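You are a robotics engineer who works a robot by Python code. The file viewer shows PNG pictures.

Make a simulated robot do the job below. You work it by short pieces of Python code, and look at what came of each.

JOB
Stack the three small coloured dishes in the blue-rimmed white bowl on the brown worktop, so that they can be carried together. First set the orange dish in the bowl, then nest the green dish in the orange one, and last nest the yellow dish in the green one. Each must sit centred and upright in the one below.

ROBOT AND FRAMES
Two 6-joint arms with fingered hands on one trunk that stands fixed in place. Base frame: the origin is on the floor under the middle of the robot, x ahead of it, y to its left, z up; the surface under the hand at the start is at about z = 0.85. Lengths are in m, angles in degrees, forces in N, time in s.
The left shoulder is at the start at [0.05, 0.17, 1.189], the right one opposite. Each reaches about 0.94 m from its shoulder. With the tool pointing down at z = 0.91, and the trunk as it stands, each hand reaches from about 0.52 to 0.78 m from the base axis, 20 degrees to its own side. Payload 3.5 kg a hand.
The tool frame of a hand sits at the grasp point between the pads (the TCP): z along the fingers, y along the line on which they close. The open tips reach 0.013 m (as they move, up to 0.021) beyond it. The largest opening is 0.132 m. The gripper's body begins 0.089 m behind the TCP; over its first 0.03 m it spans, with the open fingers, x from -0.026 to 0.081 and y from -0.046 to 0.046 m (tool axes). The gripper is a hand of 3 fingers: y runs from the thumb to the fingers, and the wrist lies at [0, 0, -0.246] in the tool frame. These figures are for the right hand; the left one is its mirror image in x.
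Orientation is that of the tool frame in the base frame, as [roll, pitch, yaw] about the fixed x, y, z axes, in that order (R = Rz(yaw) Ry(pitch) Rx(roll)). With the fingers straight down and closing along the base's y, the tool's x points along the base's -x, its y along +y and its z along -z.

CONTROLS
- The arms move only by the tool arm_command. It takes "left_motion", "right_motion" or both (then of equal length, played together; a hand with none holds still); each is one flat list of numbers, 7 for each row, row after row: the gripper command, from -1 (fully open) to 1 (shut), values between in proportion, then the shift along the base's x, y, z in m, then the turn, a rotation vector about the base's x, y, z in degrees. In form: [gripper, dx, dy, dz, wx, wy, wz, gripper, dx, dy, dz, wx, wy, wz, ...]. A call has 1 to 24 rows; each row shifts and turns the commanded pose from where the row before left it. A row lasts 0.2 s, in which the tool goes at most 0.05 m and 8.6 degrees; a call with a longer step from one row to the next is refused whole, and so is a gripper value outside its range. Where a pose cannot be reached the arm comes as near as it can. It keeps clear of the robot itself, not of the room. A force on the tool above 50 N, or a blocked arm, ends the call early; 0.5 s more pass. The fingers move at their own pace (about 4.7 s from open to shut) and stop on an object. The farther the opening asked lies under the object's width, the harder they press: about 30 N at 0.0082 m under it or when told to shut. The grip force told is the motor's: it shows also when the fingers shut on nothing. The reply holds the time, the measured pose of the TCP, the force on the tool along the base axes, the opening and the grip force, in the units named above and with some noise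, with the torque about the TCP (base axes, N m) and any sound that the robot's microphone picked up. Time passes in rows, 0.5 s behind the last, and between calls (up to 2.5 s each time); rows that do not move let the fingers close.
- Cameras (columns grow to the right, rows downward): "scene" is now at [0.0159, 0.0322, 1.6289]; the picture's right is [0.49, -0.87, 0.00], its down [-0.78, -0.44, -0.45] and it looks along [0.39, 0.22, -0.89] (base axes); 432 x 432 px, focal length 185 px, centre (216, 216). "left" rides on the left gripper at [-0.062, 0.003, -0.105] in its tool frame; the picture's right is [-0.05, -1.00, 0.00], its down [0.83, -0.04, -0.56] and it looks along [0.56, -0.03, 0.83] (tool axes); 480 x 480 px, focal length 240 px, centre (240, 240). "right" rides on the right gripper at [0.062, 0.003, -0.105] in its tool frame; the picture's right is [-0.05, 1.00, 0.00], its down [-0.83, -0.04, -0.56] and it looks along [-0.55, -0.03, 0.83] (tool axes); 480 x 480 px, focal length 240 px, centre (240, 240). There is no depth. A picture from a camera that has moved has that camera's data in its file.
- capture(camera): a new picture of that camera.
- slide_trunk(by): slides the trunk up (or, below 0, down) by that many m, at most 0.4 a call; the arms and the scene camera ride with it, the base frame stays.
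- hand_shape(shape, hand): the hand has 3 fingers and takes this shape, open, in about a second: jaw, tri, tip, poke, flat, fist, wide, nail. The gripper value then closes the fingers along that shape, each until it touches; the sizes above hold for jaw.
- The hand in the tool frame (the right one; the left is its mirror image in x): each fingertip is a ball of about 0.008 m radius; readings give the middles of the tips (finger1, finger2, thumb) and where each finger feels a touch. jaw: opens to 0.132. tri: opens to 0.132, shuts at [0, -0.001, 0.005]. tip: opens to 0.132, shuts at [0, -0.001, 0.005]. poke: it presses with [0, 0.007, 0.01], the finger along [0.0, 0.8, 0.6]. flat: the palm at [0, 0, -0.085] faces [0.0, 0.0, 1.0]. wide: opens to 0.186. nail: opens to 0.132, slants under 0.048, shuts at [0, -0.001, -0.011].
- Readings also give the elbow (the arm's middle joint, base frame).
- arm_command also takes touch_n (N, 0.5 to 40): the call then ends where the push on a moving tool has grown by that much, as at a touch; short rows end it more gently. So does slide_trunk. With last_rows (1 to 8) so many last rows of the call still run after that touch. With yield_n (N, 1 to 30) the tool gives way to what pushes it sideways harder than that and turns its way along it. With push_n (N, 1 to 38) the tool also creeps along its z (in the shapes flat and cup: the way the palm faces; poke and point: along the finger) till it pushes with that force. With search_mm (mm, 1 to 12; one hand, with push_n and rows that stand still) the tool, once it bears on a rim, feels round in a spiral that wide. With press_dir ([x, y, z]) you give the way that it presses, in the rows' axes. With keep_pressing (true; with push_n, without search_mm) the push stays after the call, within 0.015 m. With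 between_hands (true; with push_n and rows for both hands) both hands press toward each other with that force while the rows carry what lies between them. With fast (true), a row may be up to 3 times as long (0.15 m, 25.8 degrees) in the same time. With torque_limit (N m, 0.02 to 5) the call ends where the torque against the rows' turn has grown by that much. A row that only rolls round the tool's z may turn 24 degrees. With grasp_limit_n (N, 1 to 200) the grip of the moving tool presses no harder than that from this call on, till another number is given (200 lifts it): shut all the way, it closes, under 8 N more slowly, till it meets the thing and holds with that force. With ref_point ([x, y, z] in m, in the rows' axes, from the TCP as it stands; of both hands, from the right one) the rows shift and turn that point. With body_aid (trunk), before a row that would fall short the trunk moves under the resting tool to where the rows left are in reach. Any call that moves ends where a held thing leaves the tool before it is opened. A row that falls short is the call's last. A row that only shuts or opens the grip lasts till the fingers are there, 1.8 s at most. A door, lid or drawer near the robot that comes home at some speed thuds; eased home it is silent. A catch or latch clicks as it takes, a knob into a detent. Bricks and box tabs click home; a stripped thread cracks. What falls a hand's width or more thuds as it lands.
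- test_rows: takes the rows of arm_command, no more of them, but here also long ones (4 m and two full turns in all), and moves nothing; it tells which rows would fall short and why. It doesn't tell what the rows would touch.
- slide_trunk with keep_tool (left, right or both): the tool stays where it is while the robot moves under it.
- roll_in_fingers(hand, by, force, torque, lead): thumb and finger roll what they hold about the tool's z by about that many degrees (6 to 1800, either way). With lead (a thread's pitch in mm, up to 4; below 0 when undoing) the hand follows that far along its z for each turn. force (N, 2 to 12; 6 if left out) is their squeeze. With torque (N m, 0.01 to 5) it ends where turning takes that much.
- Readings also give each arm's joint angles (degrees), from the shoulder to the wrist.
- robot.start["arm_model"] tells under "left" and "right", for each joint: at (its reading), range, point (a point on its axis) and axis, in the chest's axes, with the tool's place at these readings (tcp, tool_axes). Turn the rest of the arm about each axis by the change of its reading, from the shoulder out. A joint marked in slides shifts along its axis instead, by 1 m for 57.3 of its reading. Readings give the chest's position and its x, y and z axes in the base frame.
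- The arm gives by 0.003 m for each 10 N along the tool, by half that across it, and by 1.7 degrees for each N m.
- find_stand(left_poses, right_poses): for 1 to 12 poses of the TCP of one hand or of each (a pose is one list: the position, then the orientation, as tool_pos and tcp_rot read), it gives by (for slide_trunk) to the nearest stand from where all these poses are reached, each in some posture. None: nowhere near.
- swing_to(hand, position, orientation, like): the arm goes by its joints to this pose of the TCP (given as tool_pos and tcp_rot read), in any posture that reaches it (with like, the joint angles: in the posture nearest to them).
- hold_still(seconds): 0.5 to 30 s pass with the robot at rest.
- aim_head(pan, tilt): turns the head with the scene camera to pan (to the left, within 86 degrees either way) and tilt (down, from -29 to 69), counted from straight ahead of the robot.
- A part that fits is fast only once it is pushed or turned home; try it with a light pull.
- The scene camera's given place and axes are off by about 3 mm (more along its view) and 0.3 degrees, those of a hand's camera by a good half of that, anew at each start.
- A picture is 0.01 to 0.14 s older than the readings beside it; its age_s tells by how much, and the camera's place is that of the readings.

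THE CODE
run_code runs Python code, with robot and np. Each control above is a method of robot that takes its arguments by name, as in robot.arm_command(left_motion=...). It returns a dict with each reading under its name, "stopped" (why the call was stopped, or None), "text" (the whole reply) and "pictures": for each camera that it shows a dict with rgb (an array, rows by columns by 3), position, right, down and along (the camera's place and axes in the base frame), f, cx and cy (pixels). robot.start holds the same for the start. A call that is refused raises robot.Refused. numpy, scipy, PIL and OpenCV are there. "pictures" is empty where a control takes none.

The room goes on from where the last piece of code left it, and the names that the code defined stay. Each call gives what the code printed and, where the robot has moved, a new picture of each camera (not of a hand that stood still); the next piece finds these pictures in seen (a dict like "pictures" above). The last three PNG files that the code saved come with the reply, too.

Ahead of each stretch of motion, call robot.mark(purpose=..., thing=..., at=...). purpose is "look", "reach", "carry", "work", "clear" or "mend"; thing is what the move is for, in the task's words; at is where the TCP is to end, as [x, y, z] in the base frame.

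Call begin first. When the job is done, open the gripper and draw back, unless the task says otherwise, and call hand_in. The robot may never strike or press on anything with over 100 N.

Request:
begin()

```text
The code runs in /workdir/runs/start0.
time: 0.0
left_tool_pos: [0.2196, 0.6831, 1.1197]
left_tcp_rot: [180.0, 0.1, -180.0]
left_ft_force: [-0.5, -0.4, -0.8]
left_torque: [0.01, 0.01, -0.01]
left_width: 0.132
left_gripper_force: 0.0
left_shape: jaw
left_fingertips: [[-0.0125, 0.0739, 0.0052], [0.0121, 0.0746, 0.0053], [0.0005, -0.0751, 0.004]]
left_joint angles: [71.7, 108.3, 0.0, 8.5, 0.1, -108.2, 18.4]
left_elbow: [0.1923, 0.5936, 1.3354]
right_tool_pos: [0.5538, 0.0601, 1.2025]
right_tcp_rot: [179.9, 0.1, -179.8]
right_ft_force: [-0.5, 0.5, 1.1]
right_torque: [0.02, 0.03, -0.01]
right_width: 0.1317
right_gripper_force: 0.0
right_shape: jaw
right_fingertips: [[0.012, 0.074, 0.0054], [-0.0124, 0.0737, 0.0052], [0.0, -0.0749, 0.0037]]
right_joint angles: [-24.4, 115.3, 0.0, 10.9, 0.0, -115.2, -65.7]
right_elbow: [0.4698, 0.0208, 1.4055]
trunk travel left (down, up): [-0.674, 0.036]
chest position: [0.0005, 0.0016, 1.1883]
chest axes: [[1.0, 0.0004, -0.0006], [-0.0004, 1.0, -0.0009], [0.0006, 0.0009, 1.0]]
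head pan, tilt: [29.2, 63.2]
at 0 s; pictures: scene, right, left
```

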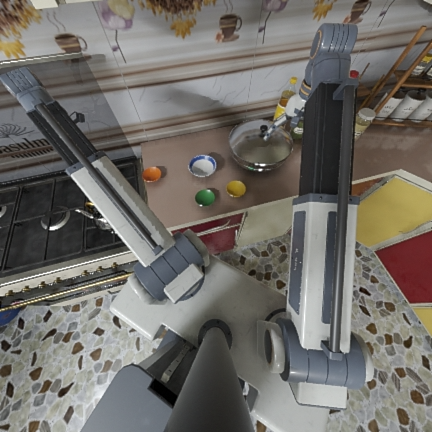

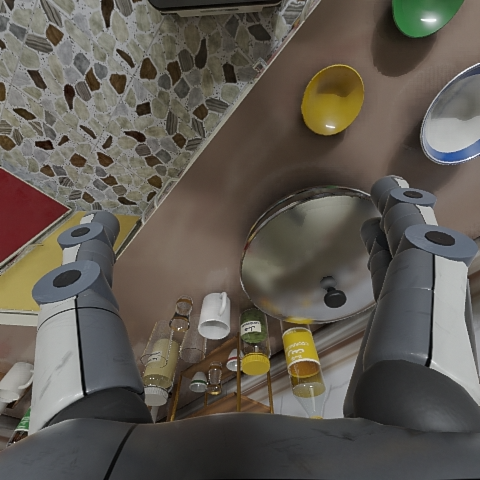

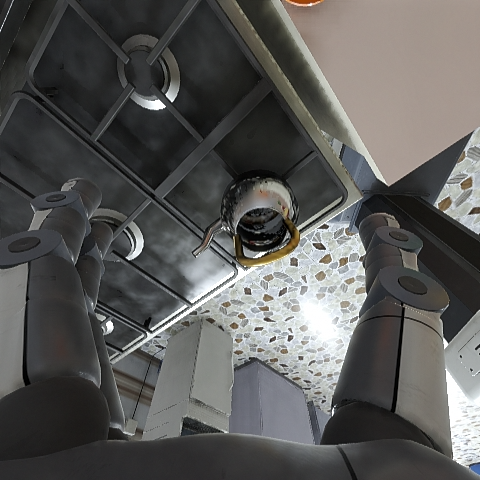

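```python
from PIL import Image
import cv2, json
S=robot.start
print(S.keys())
for k,v in S.items():
    if k not in('pictures','text'): print(k,v)
for c,p in S['pictures'].items():
    print(c,{k:v for k,v in p.items() if k!='rgb'})
def crop(p,x0,y0,x1,y1,s,name):
    im=Image.fromarray(np.asarray(p['rgb']).astype(np.uint8)).crop((x0,y0,x1,y1)).resize((int((x1-x0)*s),int((y1-y0)*s)),Image.BICUBIC); im.save(name)
crop(S['pictures']['scene'],120,100,320,240,6,'a.png')
crop(S['pictures']['right'],280,0,480,200,5,'b.png')
crop(S['pictures']['scene'],0,0,432,432,2.5,'c.png')
```

```text
dict_keys(['stopped', 'text', 'time', 'left_tool_pos', 'left_tcp_rot', 'left_ft_force', 'left_torque', 'left_width', 'left_gripper_force', 'left_shape', 'left_fingertips', 'left_joint angles', 'left_elbow', 'right_tool_pos', 'right_tcp_rot', 'right_ft_force', 'right_torque', 'right_width', 'right_gripper_force', 'right_shape', 'right_fingertips', 'right_joint angles', 'right_elbow', 'trunk travel left (down, up)', 'chest position', 'chest axes', 'head pan, tilt', 'pictures', 'arm_model'])
stopped None
time 0.0
left_tool_pos [0.2196, 0.6831, 1.1197]
left_tcp_rot [180.0, 0.1, -180.0]
left_ft_force [-0.5, -0.4, -0.8]
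left_torque [0.01, 0.01, -0.01]
left_width 0.132
left_gripper_force 0.0
left_shape jaw
left_fingertips [[-0.0125, 0.0739, 0.0052], [0.0121, 0.0746, 0.0053], [0.0005, -0.0751, 0.004]]
left_joint angles [71.7, 108.3, 0.0, 8.5, 0.1, -108.2, 18.4]
left_elbow [0.1923, 0.5936, 1.3354]
right_tool_pos [0.5538, 0.0601, 1.2025]
right_tcp_rot [179.9, 0.1, -179.8]
right_ft_force [-0.5, 0.5, 1.1]
right_torque [0.02, 0.03, -0.01]
right_width 0.1317
right_gripper_force 0.0
right_shape jaw
right_fingertips [[0.012, 0.074, 0.0054], [-0.0124, 0.0737, 0.0052], [0.0, -0.0749, 0.0037]]
right_joint angles [-24.4, 115.3, 0.0, 10.9, 0.0, -115.2, -65.7]
right_elbow [0.4698, 0.0208, 1.4055]
trunk travel left (down, up) [-0.674, 0.036]
chest position [0.0005, 0.0016, 1.1883]
chest axes [[1.0, 0.0004, -0.0006], [-0.0004, 1.0, -0.0009], [0.0006, 0.0009, 1.0]]
head pan, tilt [29.2, 63.2]
arm_model {'left': {'at': [71.65, 108.31, 0.0, 8.47, 0.07, -108.24, 18.37], 'range': [[-107.0, 107.0], [38.0, 138.0], [0.0, 0.0], [0.0, 16.0], [-164.0, 164.0], [-115.0, 115.0], [-172.0, 172.0]], 'point': [[0.0494, 0.169, -0.1291], [0.0493, 0.1689, 0.0009], [0.1389, 0.4391, 0.0955], [0.189, 0.5902, 0.1484], [0.189, 0.5902, 0.1484], [0.2189, 0.6803, 0.1799], [0.219, 0.6804, 0.1149]], 'axis': [[-0.0006, -0.0009, 1.0], [0.9492, -0.3148, 0.0002], [0.0, 0.0, 0.0], [0.2987, 0.9008, 0.3152], [-0.2987, -0.9008, -0.3152], [0.949, -0.3152, 0.0014], [-0.002, -0.0017, 1.0]], 'slides': [False, False, False, True, False, False, False], 'tcp': [0.2194, 0.6807, -0.0664], 'tool_axes': [[-1.0, 0.0, -0.002], [0.0, 1.0, 0.0017], [0.002, 0.0017, -1.0]]}, 'right': {'at': [-24.39, 115.29, 0.0, 10.93, -0.03, -115.17, -65.65], 'range': [[-107.0, 107.0], [38.0, 138.0], [0.0, 0.0], [0.0, 16.0], [-164.0, 164.0], [-115.0, 115.0], [-172.0, 172.0]],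 'point': [[0.0494, -0.171, -0.1294], [0.0493, -0.1711, 0.0006], [0.2963, -0.0592, 0.129], [0.4698, 0.0194, 0.2193], [0.4698, 0.0194, 0.2193], [0.5522, 0.0567, 0.2621], [0.5523, 0.0568, 0.1971]], 'axis': [[0.0006, 0.0009, -1.0], [0.413, -0.9107, -0.0006], [0.0, 0.0, 0.0], [0.8232, 0.373, 0.4281], [0.8232, 0.373, 0.4281], [0.4127, -0.9108, -0.0001], [0.0028, 0.0014, -1.0]], 'slides': [False, False, False, True, False, False, False], 'tcp': [0.5529, 0.0571, 0.0157], 'tool_axes': [[-1.0, -0.0005, -0.0028], [-0.0005, 1.0, 0.0014], [0.0028, 0.0014, -1.0]]}}
scene {'position': array([0.0159, 0.0322, 1.6289]), 'right': array([ 4.878e-01, -8.729e-01,  5.000e-04]), 'down': array([-0.7793, -0.4358, -0.4502]), 'along': array([ 0.3932,  0.2192, -0.8929]), 'f': 184.9, 'cx': 216.0, 'cy': 216.0, 'age_s': 0.089}
right {'position': array([0.4917, 0.0649, 1.3071]), 'right': array([ 5.120e-02,  9.987e-01, -4.000e-04]), 'down': array([ 0.8293, -0.0422,  0.5572]), 'along': array([ 0.5565, -0.0288, -0.8304]), 'f': 239.5, 'cx': 240.0, 'cy': 240.0, 'age_s': 0.092}
left {'position': array([0.2807, 0.6863, 1.2235]), 'right': array([ 5.320e-02, -9.986e-01,  4.000e-04]), 'down': array([-0.8321, -0.0442,  0.5528]), 'along': array([-0.5521, -0.0297, -0.8333]), 'f': 239.5, 'cx': 240.0, 'cy': 240.0, 'age_s': 0.096}
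at 0 s; pictures: a.png, b.png, c.png
```

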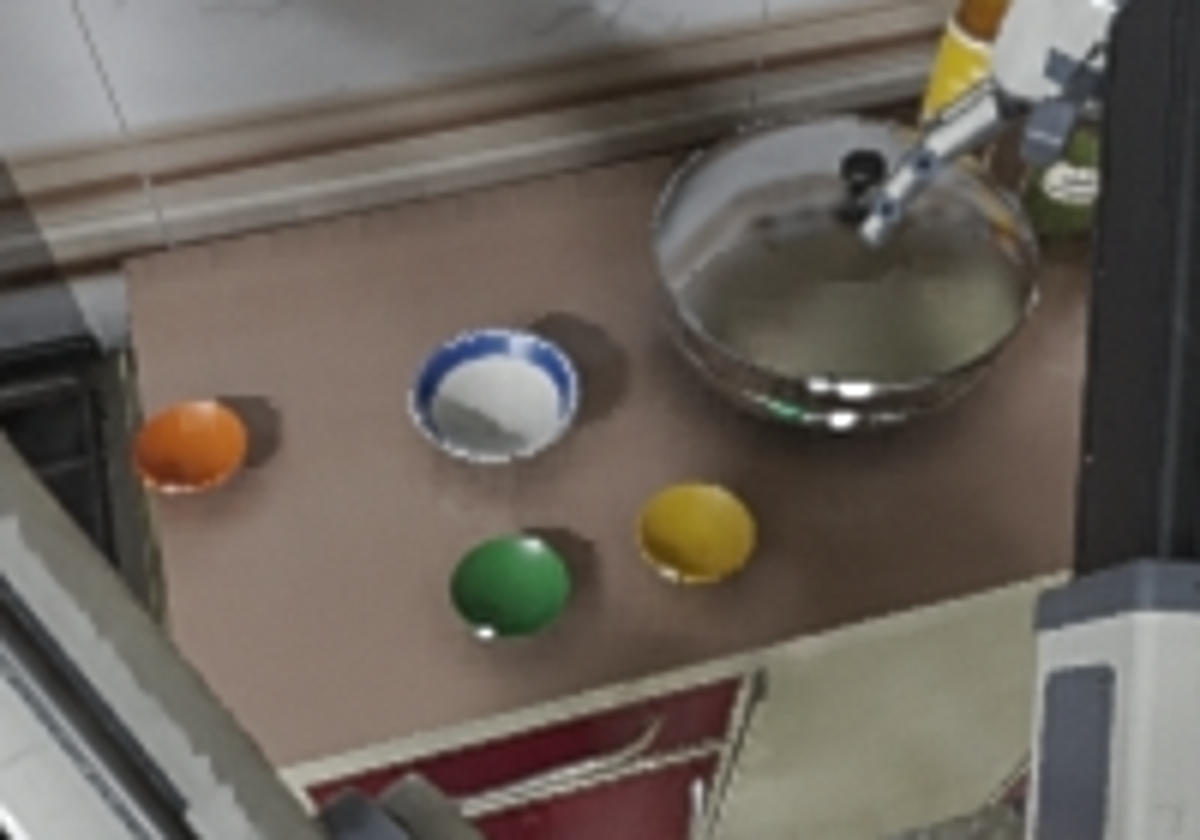

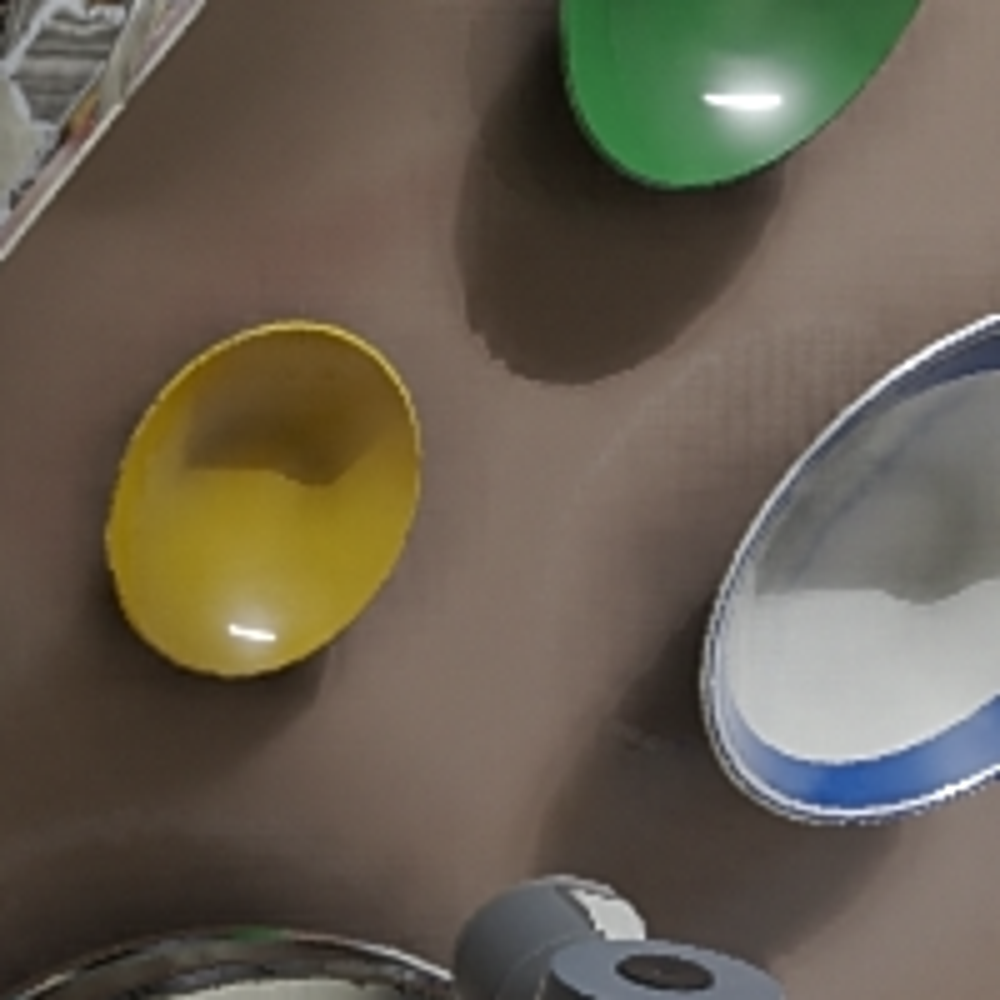

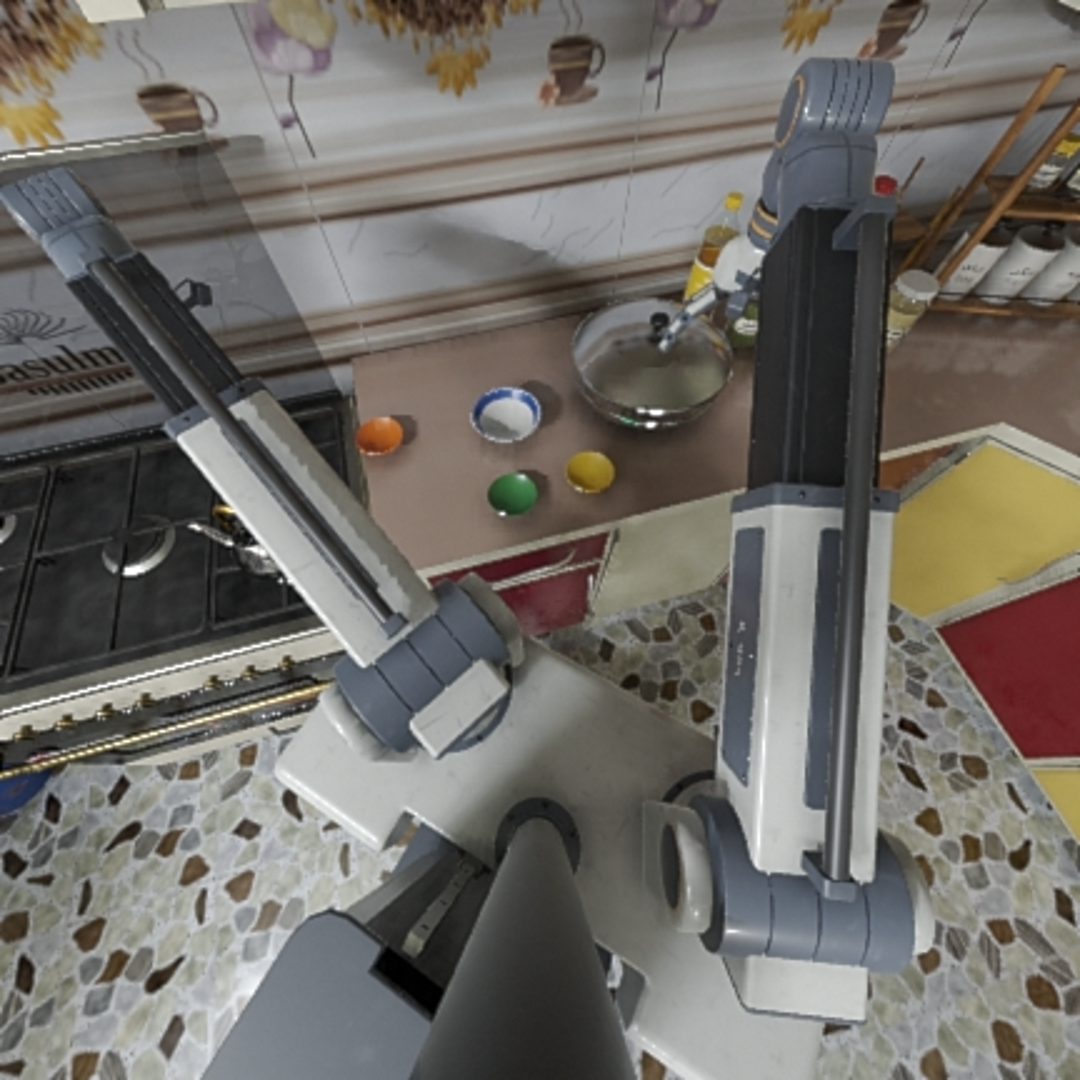

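```python
def cap(c,n=6):
    ps=[robot.capture(camera=c) for i in range(n)]
    ps=[p['pictures'][c] for p in ps]
    p=dict(ps[-1]); p['rgb']=np.mean([np.asarray(q['rgb'],float) for q in ps],0)
    for k in('position','right','down','along'): p[k]=np.mean([q[k] for q in ps],0)
    return p
P0={c:cap(c) for c in('scene','right','left')}
def ray(p,u,v):
    d=p['along']+p['right']*(u-p['cx'])/p['f']+p['down']*(v-p['cy'])/p['f']
    return d/np.linalg.norm(d)
def onz(p,u,v,z):
    d=ray(p,u,v); return p['position']+d*(z-p['position'][2])/d[2]
def proj(p,X):
    X=np.atleast_2d(X)-p['position']; w=X@p['along']
    return np.stack([p['cx']+p['f']*(X@p['right'])/w,p['cy']+p['f']*(X@p['down'])/w],-1)
def tri(obs):
    A=np.zeros((3,3));b=np.zeros(3)
    for p,u,v in obs:
        d=ray(p,u,v);M=np.eye(3)-np.outer(d,d);A+=M;b+=M@p['position']
    X=np.linalg.solve(A,b)
    return X,[np.round(proj(p,X)[0]-[u,v],2) for p,u,v in obs]
np.set_printoptions(precision=4,suppress=True)
print(tri([(P0['scene'],120+697/6,100+532/6),(P0['right'],280+263/5,500/5)]))
for n,(u,v) in dict(o=(191,447),b=(495,395),g=(510,586),y=(697,532)).items():
    print(n,onz(P0['scene'],120+u/6,100+v/6,0.885))
for c in P0: print(c,{k:v for k,v in P0[c].items() if k!='rgb'})
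crop(P0['scene'],130,140,260,220,9,'a.png')
crop(P0['right'],280,0,480,200,5,'b.png')
crop(P0['left'],240,0,400,80,6,'c.png')
```

```text
(array([0.5252, 0.2044, 0.8804]), [array([-0.22, -0.19]), array([-0.97, -0.12])])
o [0.3905 0.6145 0.885 ]
b [0.5651 0.4194 0.885 ]
g [0.403  0.3079 0.885 ]
y [0.5215 0.2018 0.885 ]
scene {'position': array([0.0159, 0.0322, 1.6289]), 'right': array([ 0.4878, -0.8729,  0.0005]), 'down': array([-0.7793, -0.4358, -0.4502]), 'along': array([ 0.3932,  0.2192, -0.8929]), 'f': 184.9, 'cx': 216.0, 'cy': 216.0, 'age_s': 0.089}
right {'position': array([0.4917, 0.0649, 1.3071]), 'right': array([ 0.0512,  0.9987, -0.0004]), 'down': array([ 0.8293, -0.0422,  0.5572]), 'along': array([ 0.5565, -0.0288, -0.8304]), 'f': 239.5, 'cx': 240.0, 'cy': 240.0, 'age_s': 0.092}
left {'position': array([0.2807, 0.6863, 1.2235]), 'right': array([ 0.0532, -0.9986,  0.0004]), 'down': array([-0.8321, -0.0442,  0.5528]), 'along': array([-0.5521, -0.0297, -0.8333]), 'f': 239.5, 'cx': 240.0, 'cy': 240.0, 'age_s': 0.096}
at 0 s; pictures: a.png, b.png, c.png
```

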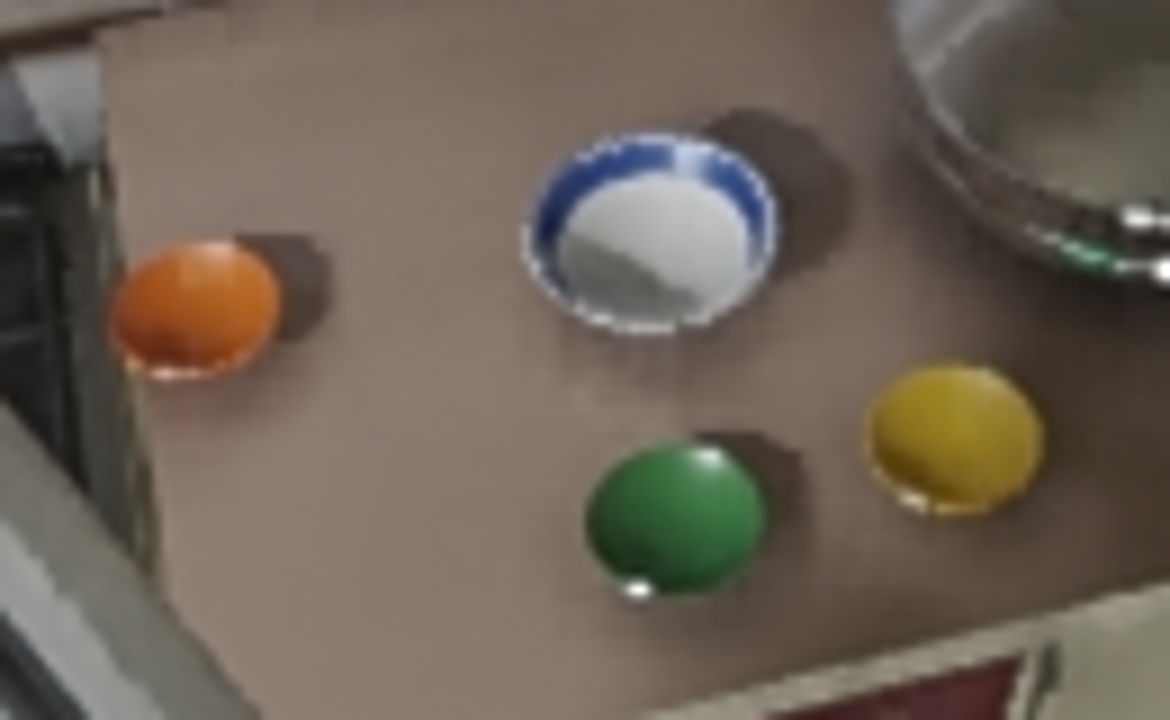

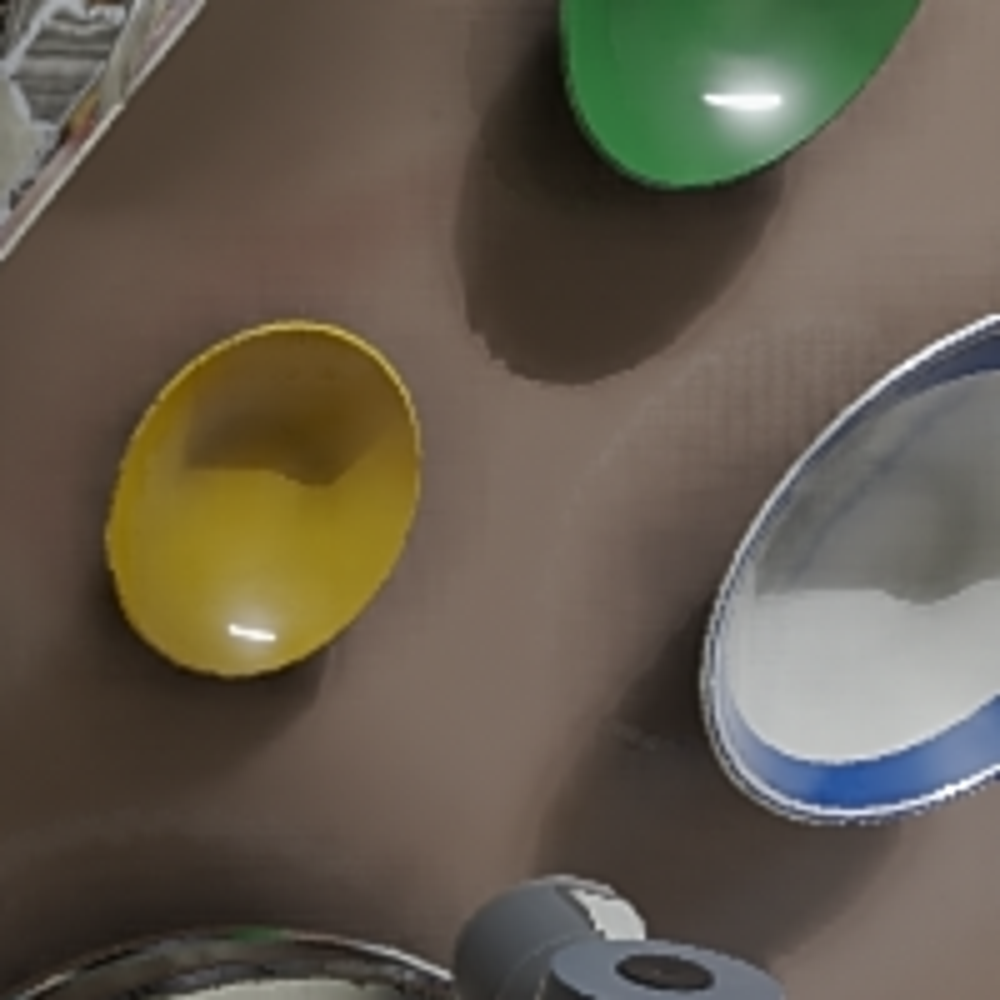

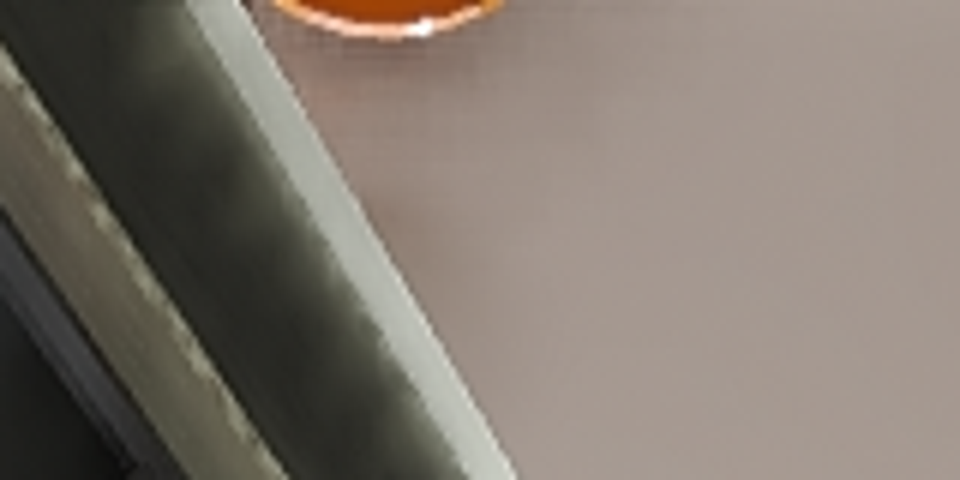

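```python
from scipy.optimize import least_squares
from scipy.ndimage import map_coordinates, gaussian_filter1d
from PIL import ImageDraw
def circ(c,n=72):
    a=np.linspace(0,2*np.pi,n,endpoint=False)
    return np.stack([c[0]+c[3]*np.cos(a),c[1]+c[3]*np.sin(a),np.full(n,c[2])],-1)
def edges(p,X,w=3.0,thr=6,mask=None):
    uv=proj(p,X); t=np.roll(uv,-1,0)-np.roll(uv,1,0); t/=np.linalg.norm(t,axis=1)[:,None]
    nn=np.stack([t[:,1],-t[:,0]],-1); cen=uv.mean(0)
    nn*=np.sign(((uv-cen)*nn).sum(1))[:,None]
    s=np.arange(-w,w+.01,.1); out=[]; im=np.asarray(p['rgb'],float); H=im.shape[0]
    for q,m in zip(uv,nn):
        pts=q+s[:,None]*m
        if pts.min()<0.5 or pts.max()>H-0.5: continue
        if mask is not None and not mask(q): continue
        pr=np.stack([map_coordinates(im[...,k],[pts[:,1]-.5,pts[:,0]-.5],order=1) for k in range(3)],-1)
        g=np.linalg.norm(gaussian_filter1d(pr,5,axis=0,order=1,mode='nearest'),axis=1)*10
        # outermost strong peak
        pk=[i for i in range(1,len(s)-1) if g[i]>=g[i-1] and g[i]>g[i+1] and g[i]>max(thr,0.45*g.max())]
        if pk: out.append(pts[pk[-1]])
    return np.array(out)
def resid(c,obs):
    r=[]
    for p,E in obs:
        if len(E)==0: continue
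        Q=np.array([onz(p,u,v,c[2]) for u,v in E]); d=np.linalg.norm(Q[:,:2]-c[:2],axis=1)-c[3]
        r.append(d*p['f']/((Q-p['position'])@p['along']))
    return np.concatenate(r)
def fit(ps,c0,fix={},w=3,masks=None):
    c=np.array(c0,float)
    for k,v in fix.items(): c[k]=v
    free=[i for i in range(4) if i not in fix]
    for it in range(3):
        obs=[(p,edges(p,circ(c),w if it==0 else min(w,2.5),mask=(masks[i] if masks else None))) for i,p in enumerate(ps)]
        def F(x):
            cc=c.copy(); cc[free]=x; return resid(cc,obs)
        r=least_squares(F,c[free],loss='soft_l1',f_scale=.4,x_scale=.01); c[free]=r.x
    return c,np.sqrt(np.mean(r.fun**2)),[len(o[1]) for o in obs]
C={}
for n,c0,ps in [('y',[.525,.204,.88,.044],['scene','right']),('g',[.405,.31,.88,.044],['scene','right']),('b',[.555,.41,.9,.066],['scene','right']),('o',[.392,.618,.88,.044],['scene','left'])]:
    c,_,_=fit([P0['scene']],c0,fix={2:c0[2]}); print(n,'scene',c,_)
    r=fit([P0[k] for k in ps],c,w=5 if n!='o' else 3); C[n]=r[0]; print(n,r)
def overlay(p,box,s,curves,name):
    x0,y0,x1,y1=box
    im=Image.fromarray(np.asarray(p['rgb']).astype(np.uint8)).crop(box).resize((int((x1-x0)*s),int((y1-y0)*s)),Image.BICUBIC); d=ImageDraw.Draw(im)
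    for X in curves:
        for u,v in (proj(p,X)-[x0,y0])*s: d.ellipse((u-1.5,v-1.5,u+1.5,v+1.5),fill=(255,0,255))
    im.save(name)
overlay(P0['scene'],(130,140,260,220),9,[circ(c) for c in C.values()],'a.png')
overlay(P0['right'],(280,0,480,200),5,[circ(c) for c in C.values()],'b.png')
overlay(P0['left'],(240,0,400,80),6,[circ(C['o'])],'c.png')
```

```text
y scene [0.5255 0.2028 0.88   0.0473] [72]
y (array([0.5286, 0.2071, 0.8766, 0.0478]), np.float64(0.5339065433207697), [72, 72])
g scene [0.406  0.3097 0.88   0.0469] [72]
g (array([0.4084, 0.3129, 0.8766, 0.0478]), np.float64(0.5169712475171507), [72, 30])
b scene [0.556  0.4114 0.9    0.072 ] [72]
b (array([0.5578, 0.4125, 0.8999, 0.0707]), np.float64(0.6320795341348541), [72, 39])
o scene [0.3923 0.6195 0.88   0.0494] [72]
o (array([0.3937, 0.622 , 0.8769, 0.0497]), np.float64(0.7643574633109421), [72, 9])
at 0 s; pictures: a.png, b.png, c.png
```

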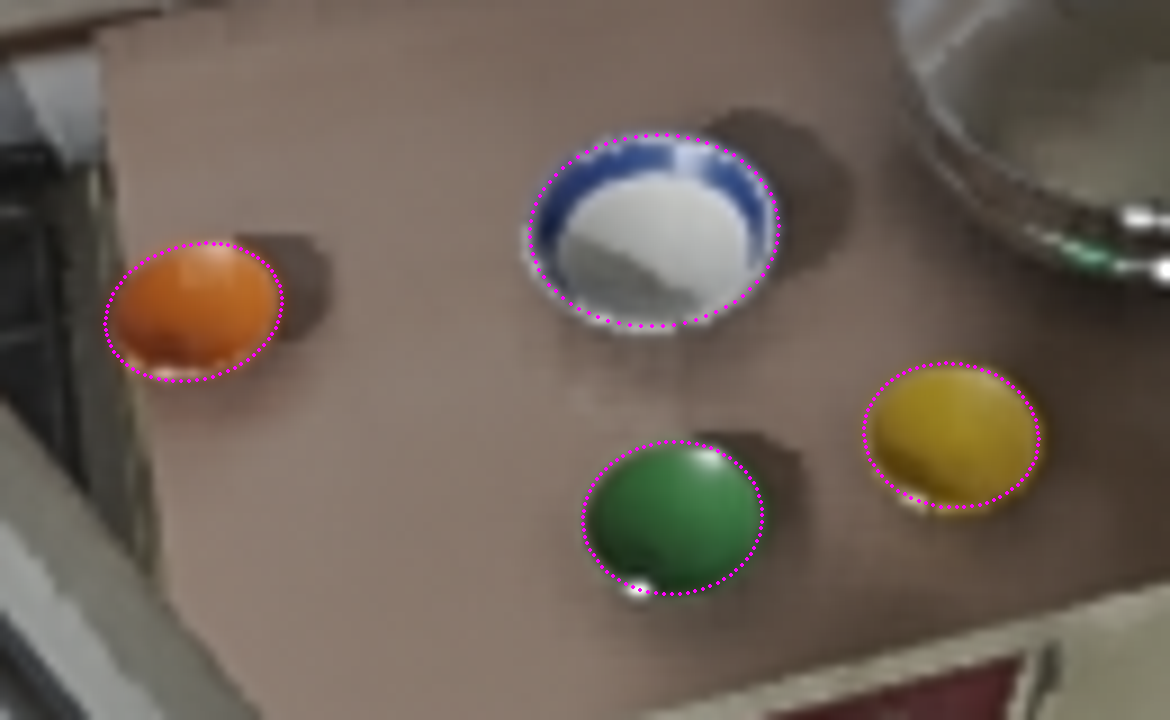

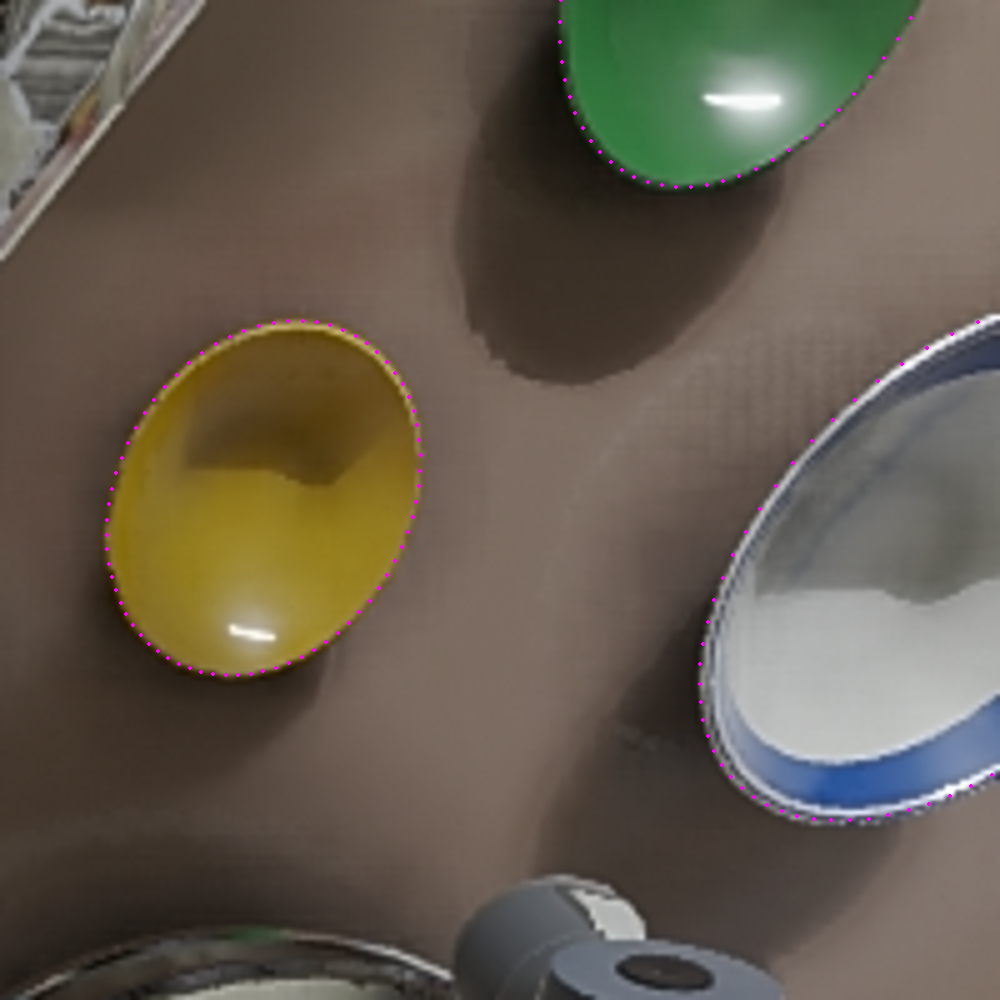

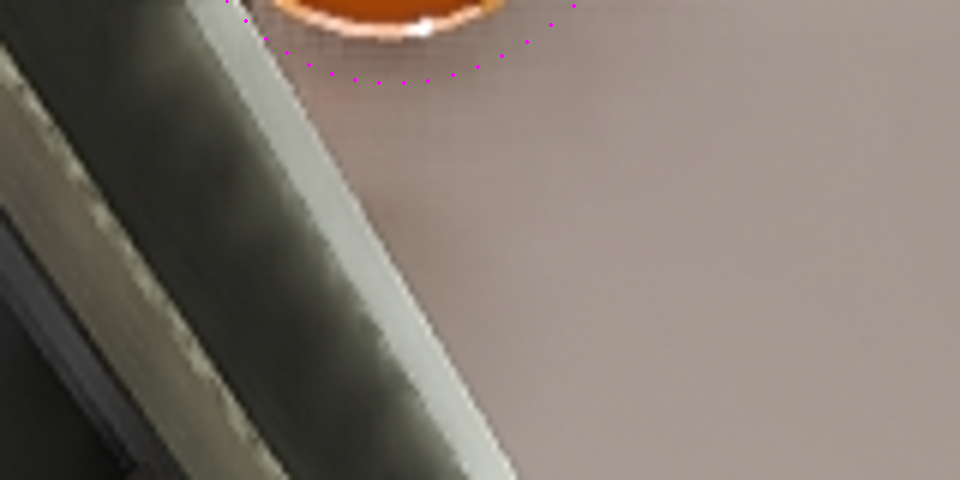

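```python
pr=P0['right'];ps=P0['scene']
band=np.array([(740,735),(765,752),(800,761),(850,762),(900,750),(950,725),(995,697),(990,373),(950,380),(910,400),(870,428)])/5+[280,0]
bs=np.array([(560,240),(575,207),(610,183),(660,173),(705,180),(735,205),(747,240)])/9+[130,140]
r=least_squares(lambda x:resid(np.array([*C['b'][:2],*x]),[(pr,band)]),[.885,.06],x_scale=.01);print('band',r.x,r.fun)
cs=fit([ps],C['b'],fix={2:.9})[0]
r=least_squares(lambda x:resid(np.array([*cs[:2],*x]),[(ps,bs)]),[.885,.06],x_scale=.01);print('band scene',r.x,r.fun)
# shadows of rims on worktop
gs=np.array([(458,240),(462,290),(480,335),(510,368),(560,383),(610,375),(660,352),(710,310),(750,260),(778,205)])/5+[280,0]
gs2=np.array([(700,433),(740,431),(775,440),(797,462),(806,492),(803,520)])/9+[130,140]
r=least_squares(lambda x:resid(x,[(pr,gs),(ps,gs2)]),[.44,.29,.85,.048],x_scale=.01);print('green shadow',r.x,r.fun)
for n,(u,v) in dict(backleft=(128,260),frontleft=(280,770),front=(1060,572),back=(680,155)).items(): print(n,onz(ps,120+u/6,100+v/6,.85))
print('pan',[onz(ps,120+u/6,100+v/6,.93) for u,v in[(655,240),(850,390),(1038,270)]])
print('knob',tri([(ps,120+863/6,100+168/6),(pr,335,298)]))
print('kettle',tri([(ps,262/2.5,555/2.5),(P0['left'],258,208)]))
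crop(P0['scene'],0,0,216,260,5,'a.png')
crop(P0['left'],0,0,480,480,2.2,'b.png')
crop(P0['right'],0,0,480,480,2.2,'c.png')
```

```text
band [0.8866 0.0551] [ 1.8041  1.2021  0.3476  0.0209 -0.0852 -0.4985  0.049  -0.6339 -0.097
 -0.5738 -1.1601]
band scene [0.89   0.0538] [ 0.1631  0.1094 -0.1414 -0.1569  0.239  -0.0223 -0.1915]
green shadow [0.4526 0.3136 0.8406 0.048 ] [-0.3389 -0.2419 -0.1475  0.2066  0.152  -0.0427  0.127   0.0782  0.1885
  0.0064 -1.2845 -0.8097  0.1628  0.4662  0.6007  0.9119]
backleft [0.5624 0.8402 0.85  ]
frontleft [0.194  0.3892 0.85  ]
front [ 0.6568 -0.0722  0.85  ]
back [0.9633 0.437  0.85  ]
pan [array([0.7547, 0.3641, 0.93  ]), array([0.6785, 0.1448, 0.93  ]), array([0.8855, 0.0546, 0.93  ])]
knob (array([0.8097, 0.2111, 1.0233]), [array([0.  , 0.13]), array([0.21, 0.3 ])])
kettle (array([0.089 , 0.6508, 0.8487]), [array([ 2.81, -0.69]), array([-3.65,  5.66])])
at 0 s; pictures: a.png, b.png, c.png
```

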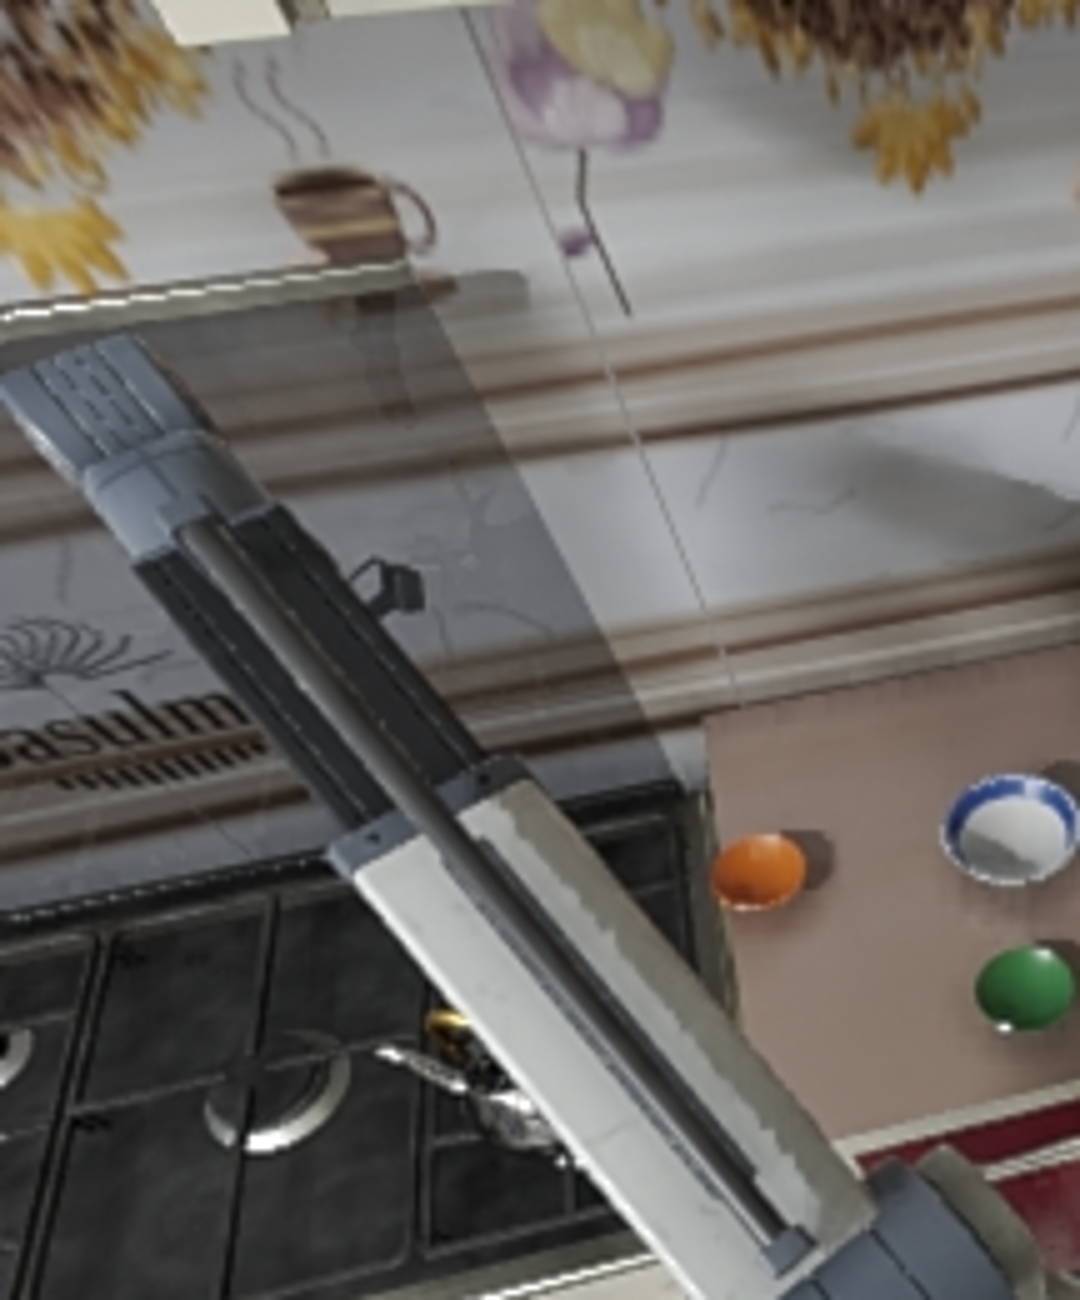

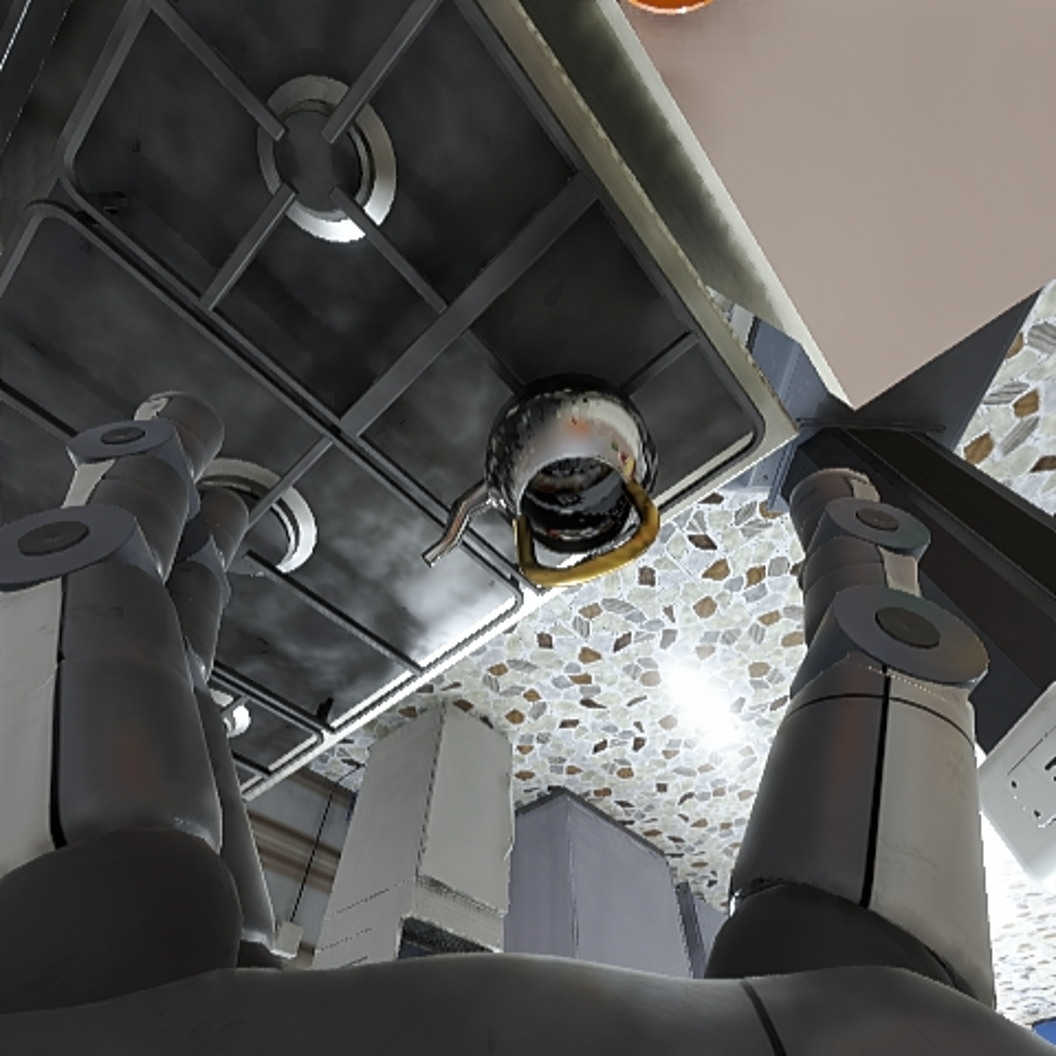

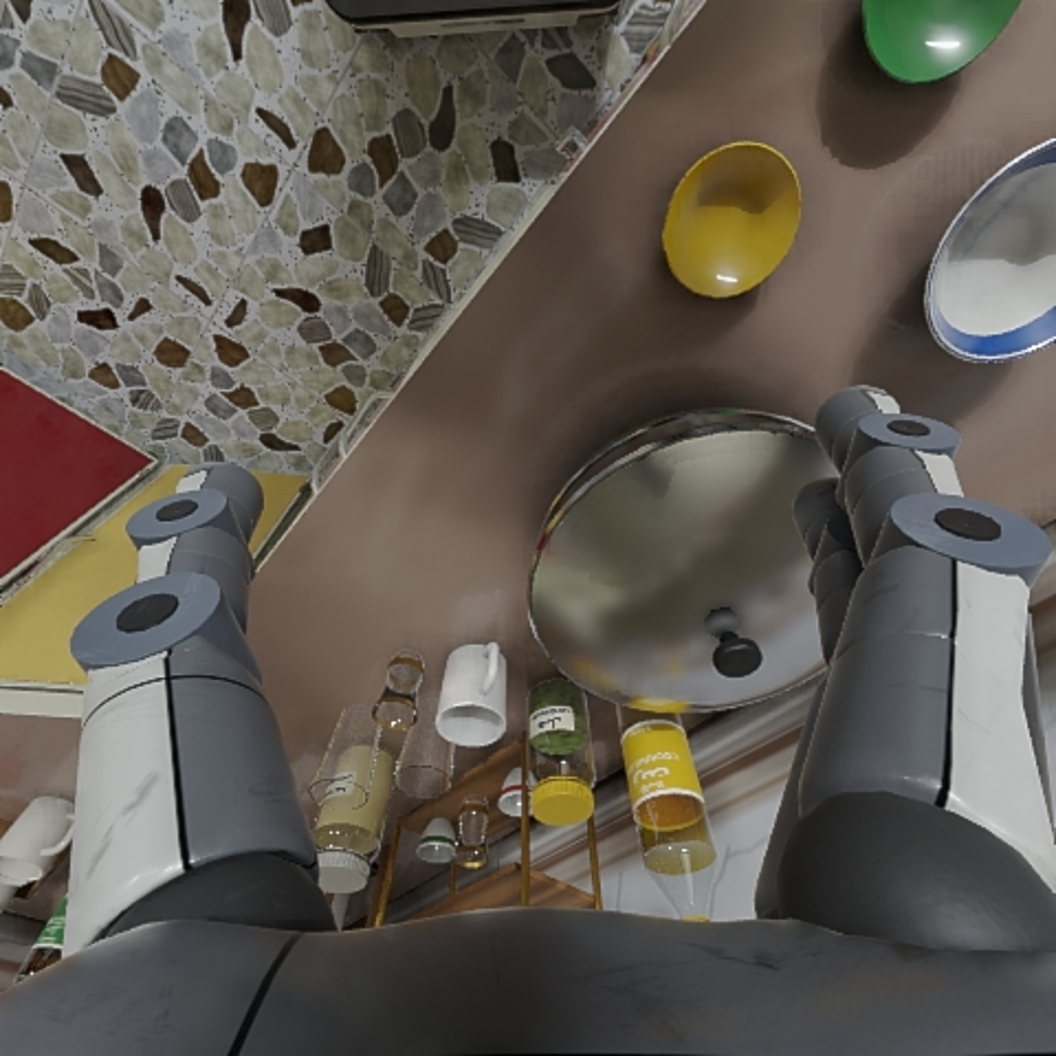

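```python
from scipy.spatial.transform import Rotation as Rot, Slerp
from scipy.interpolate import CubicSpline
R0=Rot.from_euler('xyz',[180,0,180],degrees=True)
def ori(psi,tilt=0):
    # tilt>0: wrist leans outward along heading psi
    return Rot.from_euler('z',psi,degrees=True)*Rot.from_euler('y',tilt,degrees=True)*R0
def gval(w): return float(np.clip(1-2*w/0.132,-1,1))
cmd={h:[np.array(S[h+'_tool_pos']),Rot.from_euler('xyz',S[h+'_tcp_rot'],degrees=True)] for h in('left','right')}
def torows(h,poses,gs):
    p,R=cmd[h]; rows=[]
    for (q,Q),g in zip(poses,gs):
        q=np.array(q,float)
        rows+= [float(g),*map(float,q-p),*map(float,(Q*R.inv()).as_rotvec(degrees=True))]; p,R=q,Q
    return rows
def test(h,poses,g=-.7):
    r=robot.test_rows(**{h+'_motion':torows(h,poses,[g]*len(poses))}); print(r['text'])
test('left',[([.396,.62,.96],ori(22)),([.396,.62,.88],ori(22)),([.396,.62,.96],ori(22)),([.558,.412,.96],ori(22)),([.558,.412,.90],ori(22))])
for t in (0,7,9,11):
    print(t);test('left',[([.558,.412,.96],ori(22)),([.408,.313,.95],ori(22,t)),([.408,.313,.88],ori(22,t))])
for psi in (22,0):
    test('left',[([.558,.412,.97],ori(22)),([.529,.207,.96],ori(psi)),([.529,.207,.88],ori(psi)),([.529,.207,.93],ori(psi))])
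```

```text
every row is in reach
left fingertips at the last pose, as now bent (base frame): [[0.542, 0.484, 0.896], [0.52, 0.475, 0.896], [0.587, 0.341, 0.897]]
0
left hand would fall short: row 2, 3 (row 2: joint 3 at its end (1 is at the shoulder); short by 0.039 m and 0.0 degrees; no clear posture reaches the last pose from here; it does with the tool turned by [-14.0, 6.0, 0.0] degrees about the base axes; with body_aid the robot looks for a place from which the rows are in reach)
left fingertips at the last pose, as now bent (base frame): [[0.392, 0.385, 0.876], [0.37, 0.376, 0.876], [0.437, 0.242, 0.877]]
7
left hand would fall short: row 2, 3 (row 2: joint 3 at its end (1 is at the shoulder); short by 0.01 m and 0.0 degrees; the last pose is in reach with the trunk moved by -0.15 m; with body_aid the robot looks for a place from which the rows are in reach)
left fingertips at the last pose, as now bent (base frame): [[0.391, 0.385, 0.875], [0.369, 0.376, 0.878], [0.436, 0.242, 0.877]]
9
every row is in reach
left fingertips at the last pose, as now bent (base frame): [[0.391, 0.384, 0.874], [0.369, 0.376, 0.878], [0.436, 0.242, 0.877]]
11
every row is in reach
left fingertips at the last pose, as now bent (base frame): [[0.391, 0.384, 0.874], [0.369, 0.376, 0.879], [0.436, 0.242, 0.877]]
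every row is in reach
left fingertips at the last pose, as now bent (base frame): [[0.513, 0.279, 0.926], [0.491, 0.27, 0.926], [0.558, 0.136, 0.927]]
every row is in reach
left fingertips at the last pose, as now bent (base frame): [[0.541, 0.28, 0.926], [0.517, 0.28, 0.926], [0.529, 0.131, 0.927]]
at 0 s; pictures: scene
```

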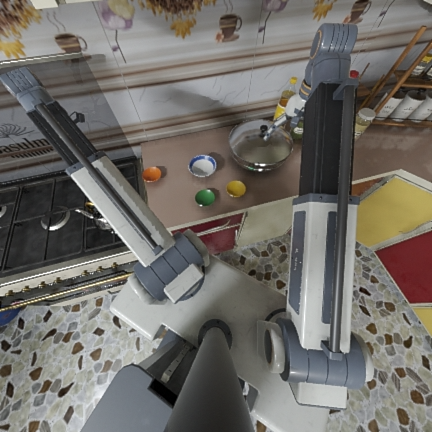

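```python
def path(h,pts,R1,n):
    p0,Ra=cmd[h]; P=np.array([p0]+[np.array(q,float) for q in pts])
    # Bezier through control points, eased along arc length
    from math import comb
    t=np.linspace(0,1,400);m=len(P)-1
    B=sum(comb(m,i)*((1-t)**(m-i)*t**i)[:,None]*P[i] for i in range(m+1))
    L=np.r_[0,np.cumsum(np.linalg.norm(np.diff(B,axis=0),axis=1))]+t*1e-9
    s=(1-np.cos(np.pi*np.arange(1,n+1)/n))/2
    sl=Slerp([0,1],Rot.concatenate([Ra,R1]))
    return [(np.array([np.interp(x*L[-1],L,B[:,k]) for k in range(3)]),sl(min(x,1))) for x in s]
last={}
def show(r,h='left'):
    print('t',r['time'],'stopped',r['stopped'])
    for k in r:
        if k.startswith(h) and 'elbow' not in k or 'sound' in k or k=='chest position': print(' ',k,r[k])
def run(h,poses,g,**kw):
    gs=[g]*len(poses) if np.isscalar(g) else g
    r=robot.arm_command(**{h+'_motion':torows(h,poses,gs)},**kw)
    if r['stopped']: cmd[h]=[np.array(r[h+'_tool_pos']),Rot.from_euler('xyz',r[h+'_tcp_rot'],degrees=True)]
    else: cmd[h]=[np.array(poses[-1][0],float),poses[-1][1]]
    last[h]=r; show(r,h); return r
robot.mark(purpose='reach',thing='orange dish',at=[.396,.62,.96])
r=run('left',path('left',[[.385,.624,1.07],[.396,.62,.96]],ori(22),11),gval(.118))
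print(r['text'])
P1={c:cap(c,4) for c in('scene','left')}
overlay(P1['left'],(0,0,480,480),2.2,[circ(C['o']),circ(C['b'])],'a.png')
```

```text
t 3.5 stopped None
  left_tool_pos [0.3962, 0.619, 0.961]
  left_tcp_rot [179.8, -0.3, -158.2]
  left_ft_force [0.3, 0.0, -0.6]
  left_torque [-0.01, -0.02, 0.01]
  left_width 0.1171
  left_gripper_force 0.0
  left_shape jaw
  left_fingertips [[-0.0119, 0.067, 0.005], [0.0119, 0.0674, 0.0054], [-0.0006, -0.0676, 0.0044]]
  left_joint angles [52.3, 92.0, 0.0, 8.3, -0.3, -92.0, 59.5]
  left joints allow a turn about the tool's z of [230.0, -110.0]
  chest position [0.0007, 0.0015, 1.1883]
time: 3.5
left_tool_pos: [0.3962, 0.619, 0.961]
left_tcp_rot: [179.8, -0.3, -158.2]
left_ft_force: [0.3, 0.0, -0.6]
left_torque: [-0.01, -0.02, 0.01]
left_width: 0.1171
left_gripper_force: 0.0
left_shape: jaw
left_fingertips: [[-0.0119, 0.067, 0.005], [0.0119, 0.0674, 0.0054], [-0.0006, -0.0676, 0.0044]]
left_joint angles: [52.3, 92.0, 0.0, 8.3, -0.3, -92.0, 59.5]
left_elbow: [0.3342, 0.5386, 1.2046]
right_tool_pos: [0.5543, 0.0598, 1.2023]
right_tcp_rot: [180.0, 0.1, -179.8]
right_ft_force: [0.3, -0.3, 0.0]
right_torque: [-0.02, -0.05, -0.01]
right_width: 0.1317
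right_gripper_force: 0.0
right_shape: jaw
right_fingertips: [[0.012, 0.074, 0.0054], [-0.0124, 0.0737, 0.0052], [0.0, -0.0749, 0.0037]]
right_joint angles: [-24.4, 115.3, 0.0, 11.0, -0.1, -115.2, -65.7]
right_elbow: [0.4698, 0.0208, 1.4055]
left joints allow a turn about the tool's z of: [230.0, -110.0]
trunk travel left (down, up): [-0.674, 0.036]
chest position: [0.0007, 0.0015, 1.1883]
chest axes: [[1.0, 0.0, -0.0007], [0.0, 1.0, -0.0009], [0.0007, 0.0009, 1.0]]
head pan, tilt: [29.2, 63.2]
at 3 s; pictures: scene, left, a.png
```

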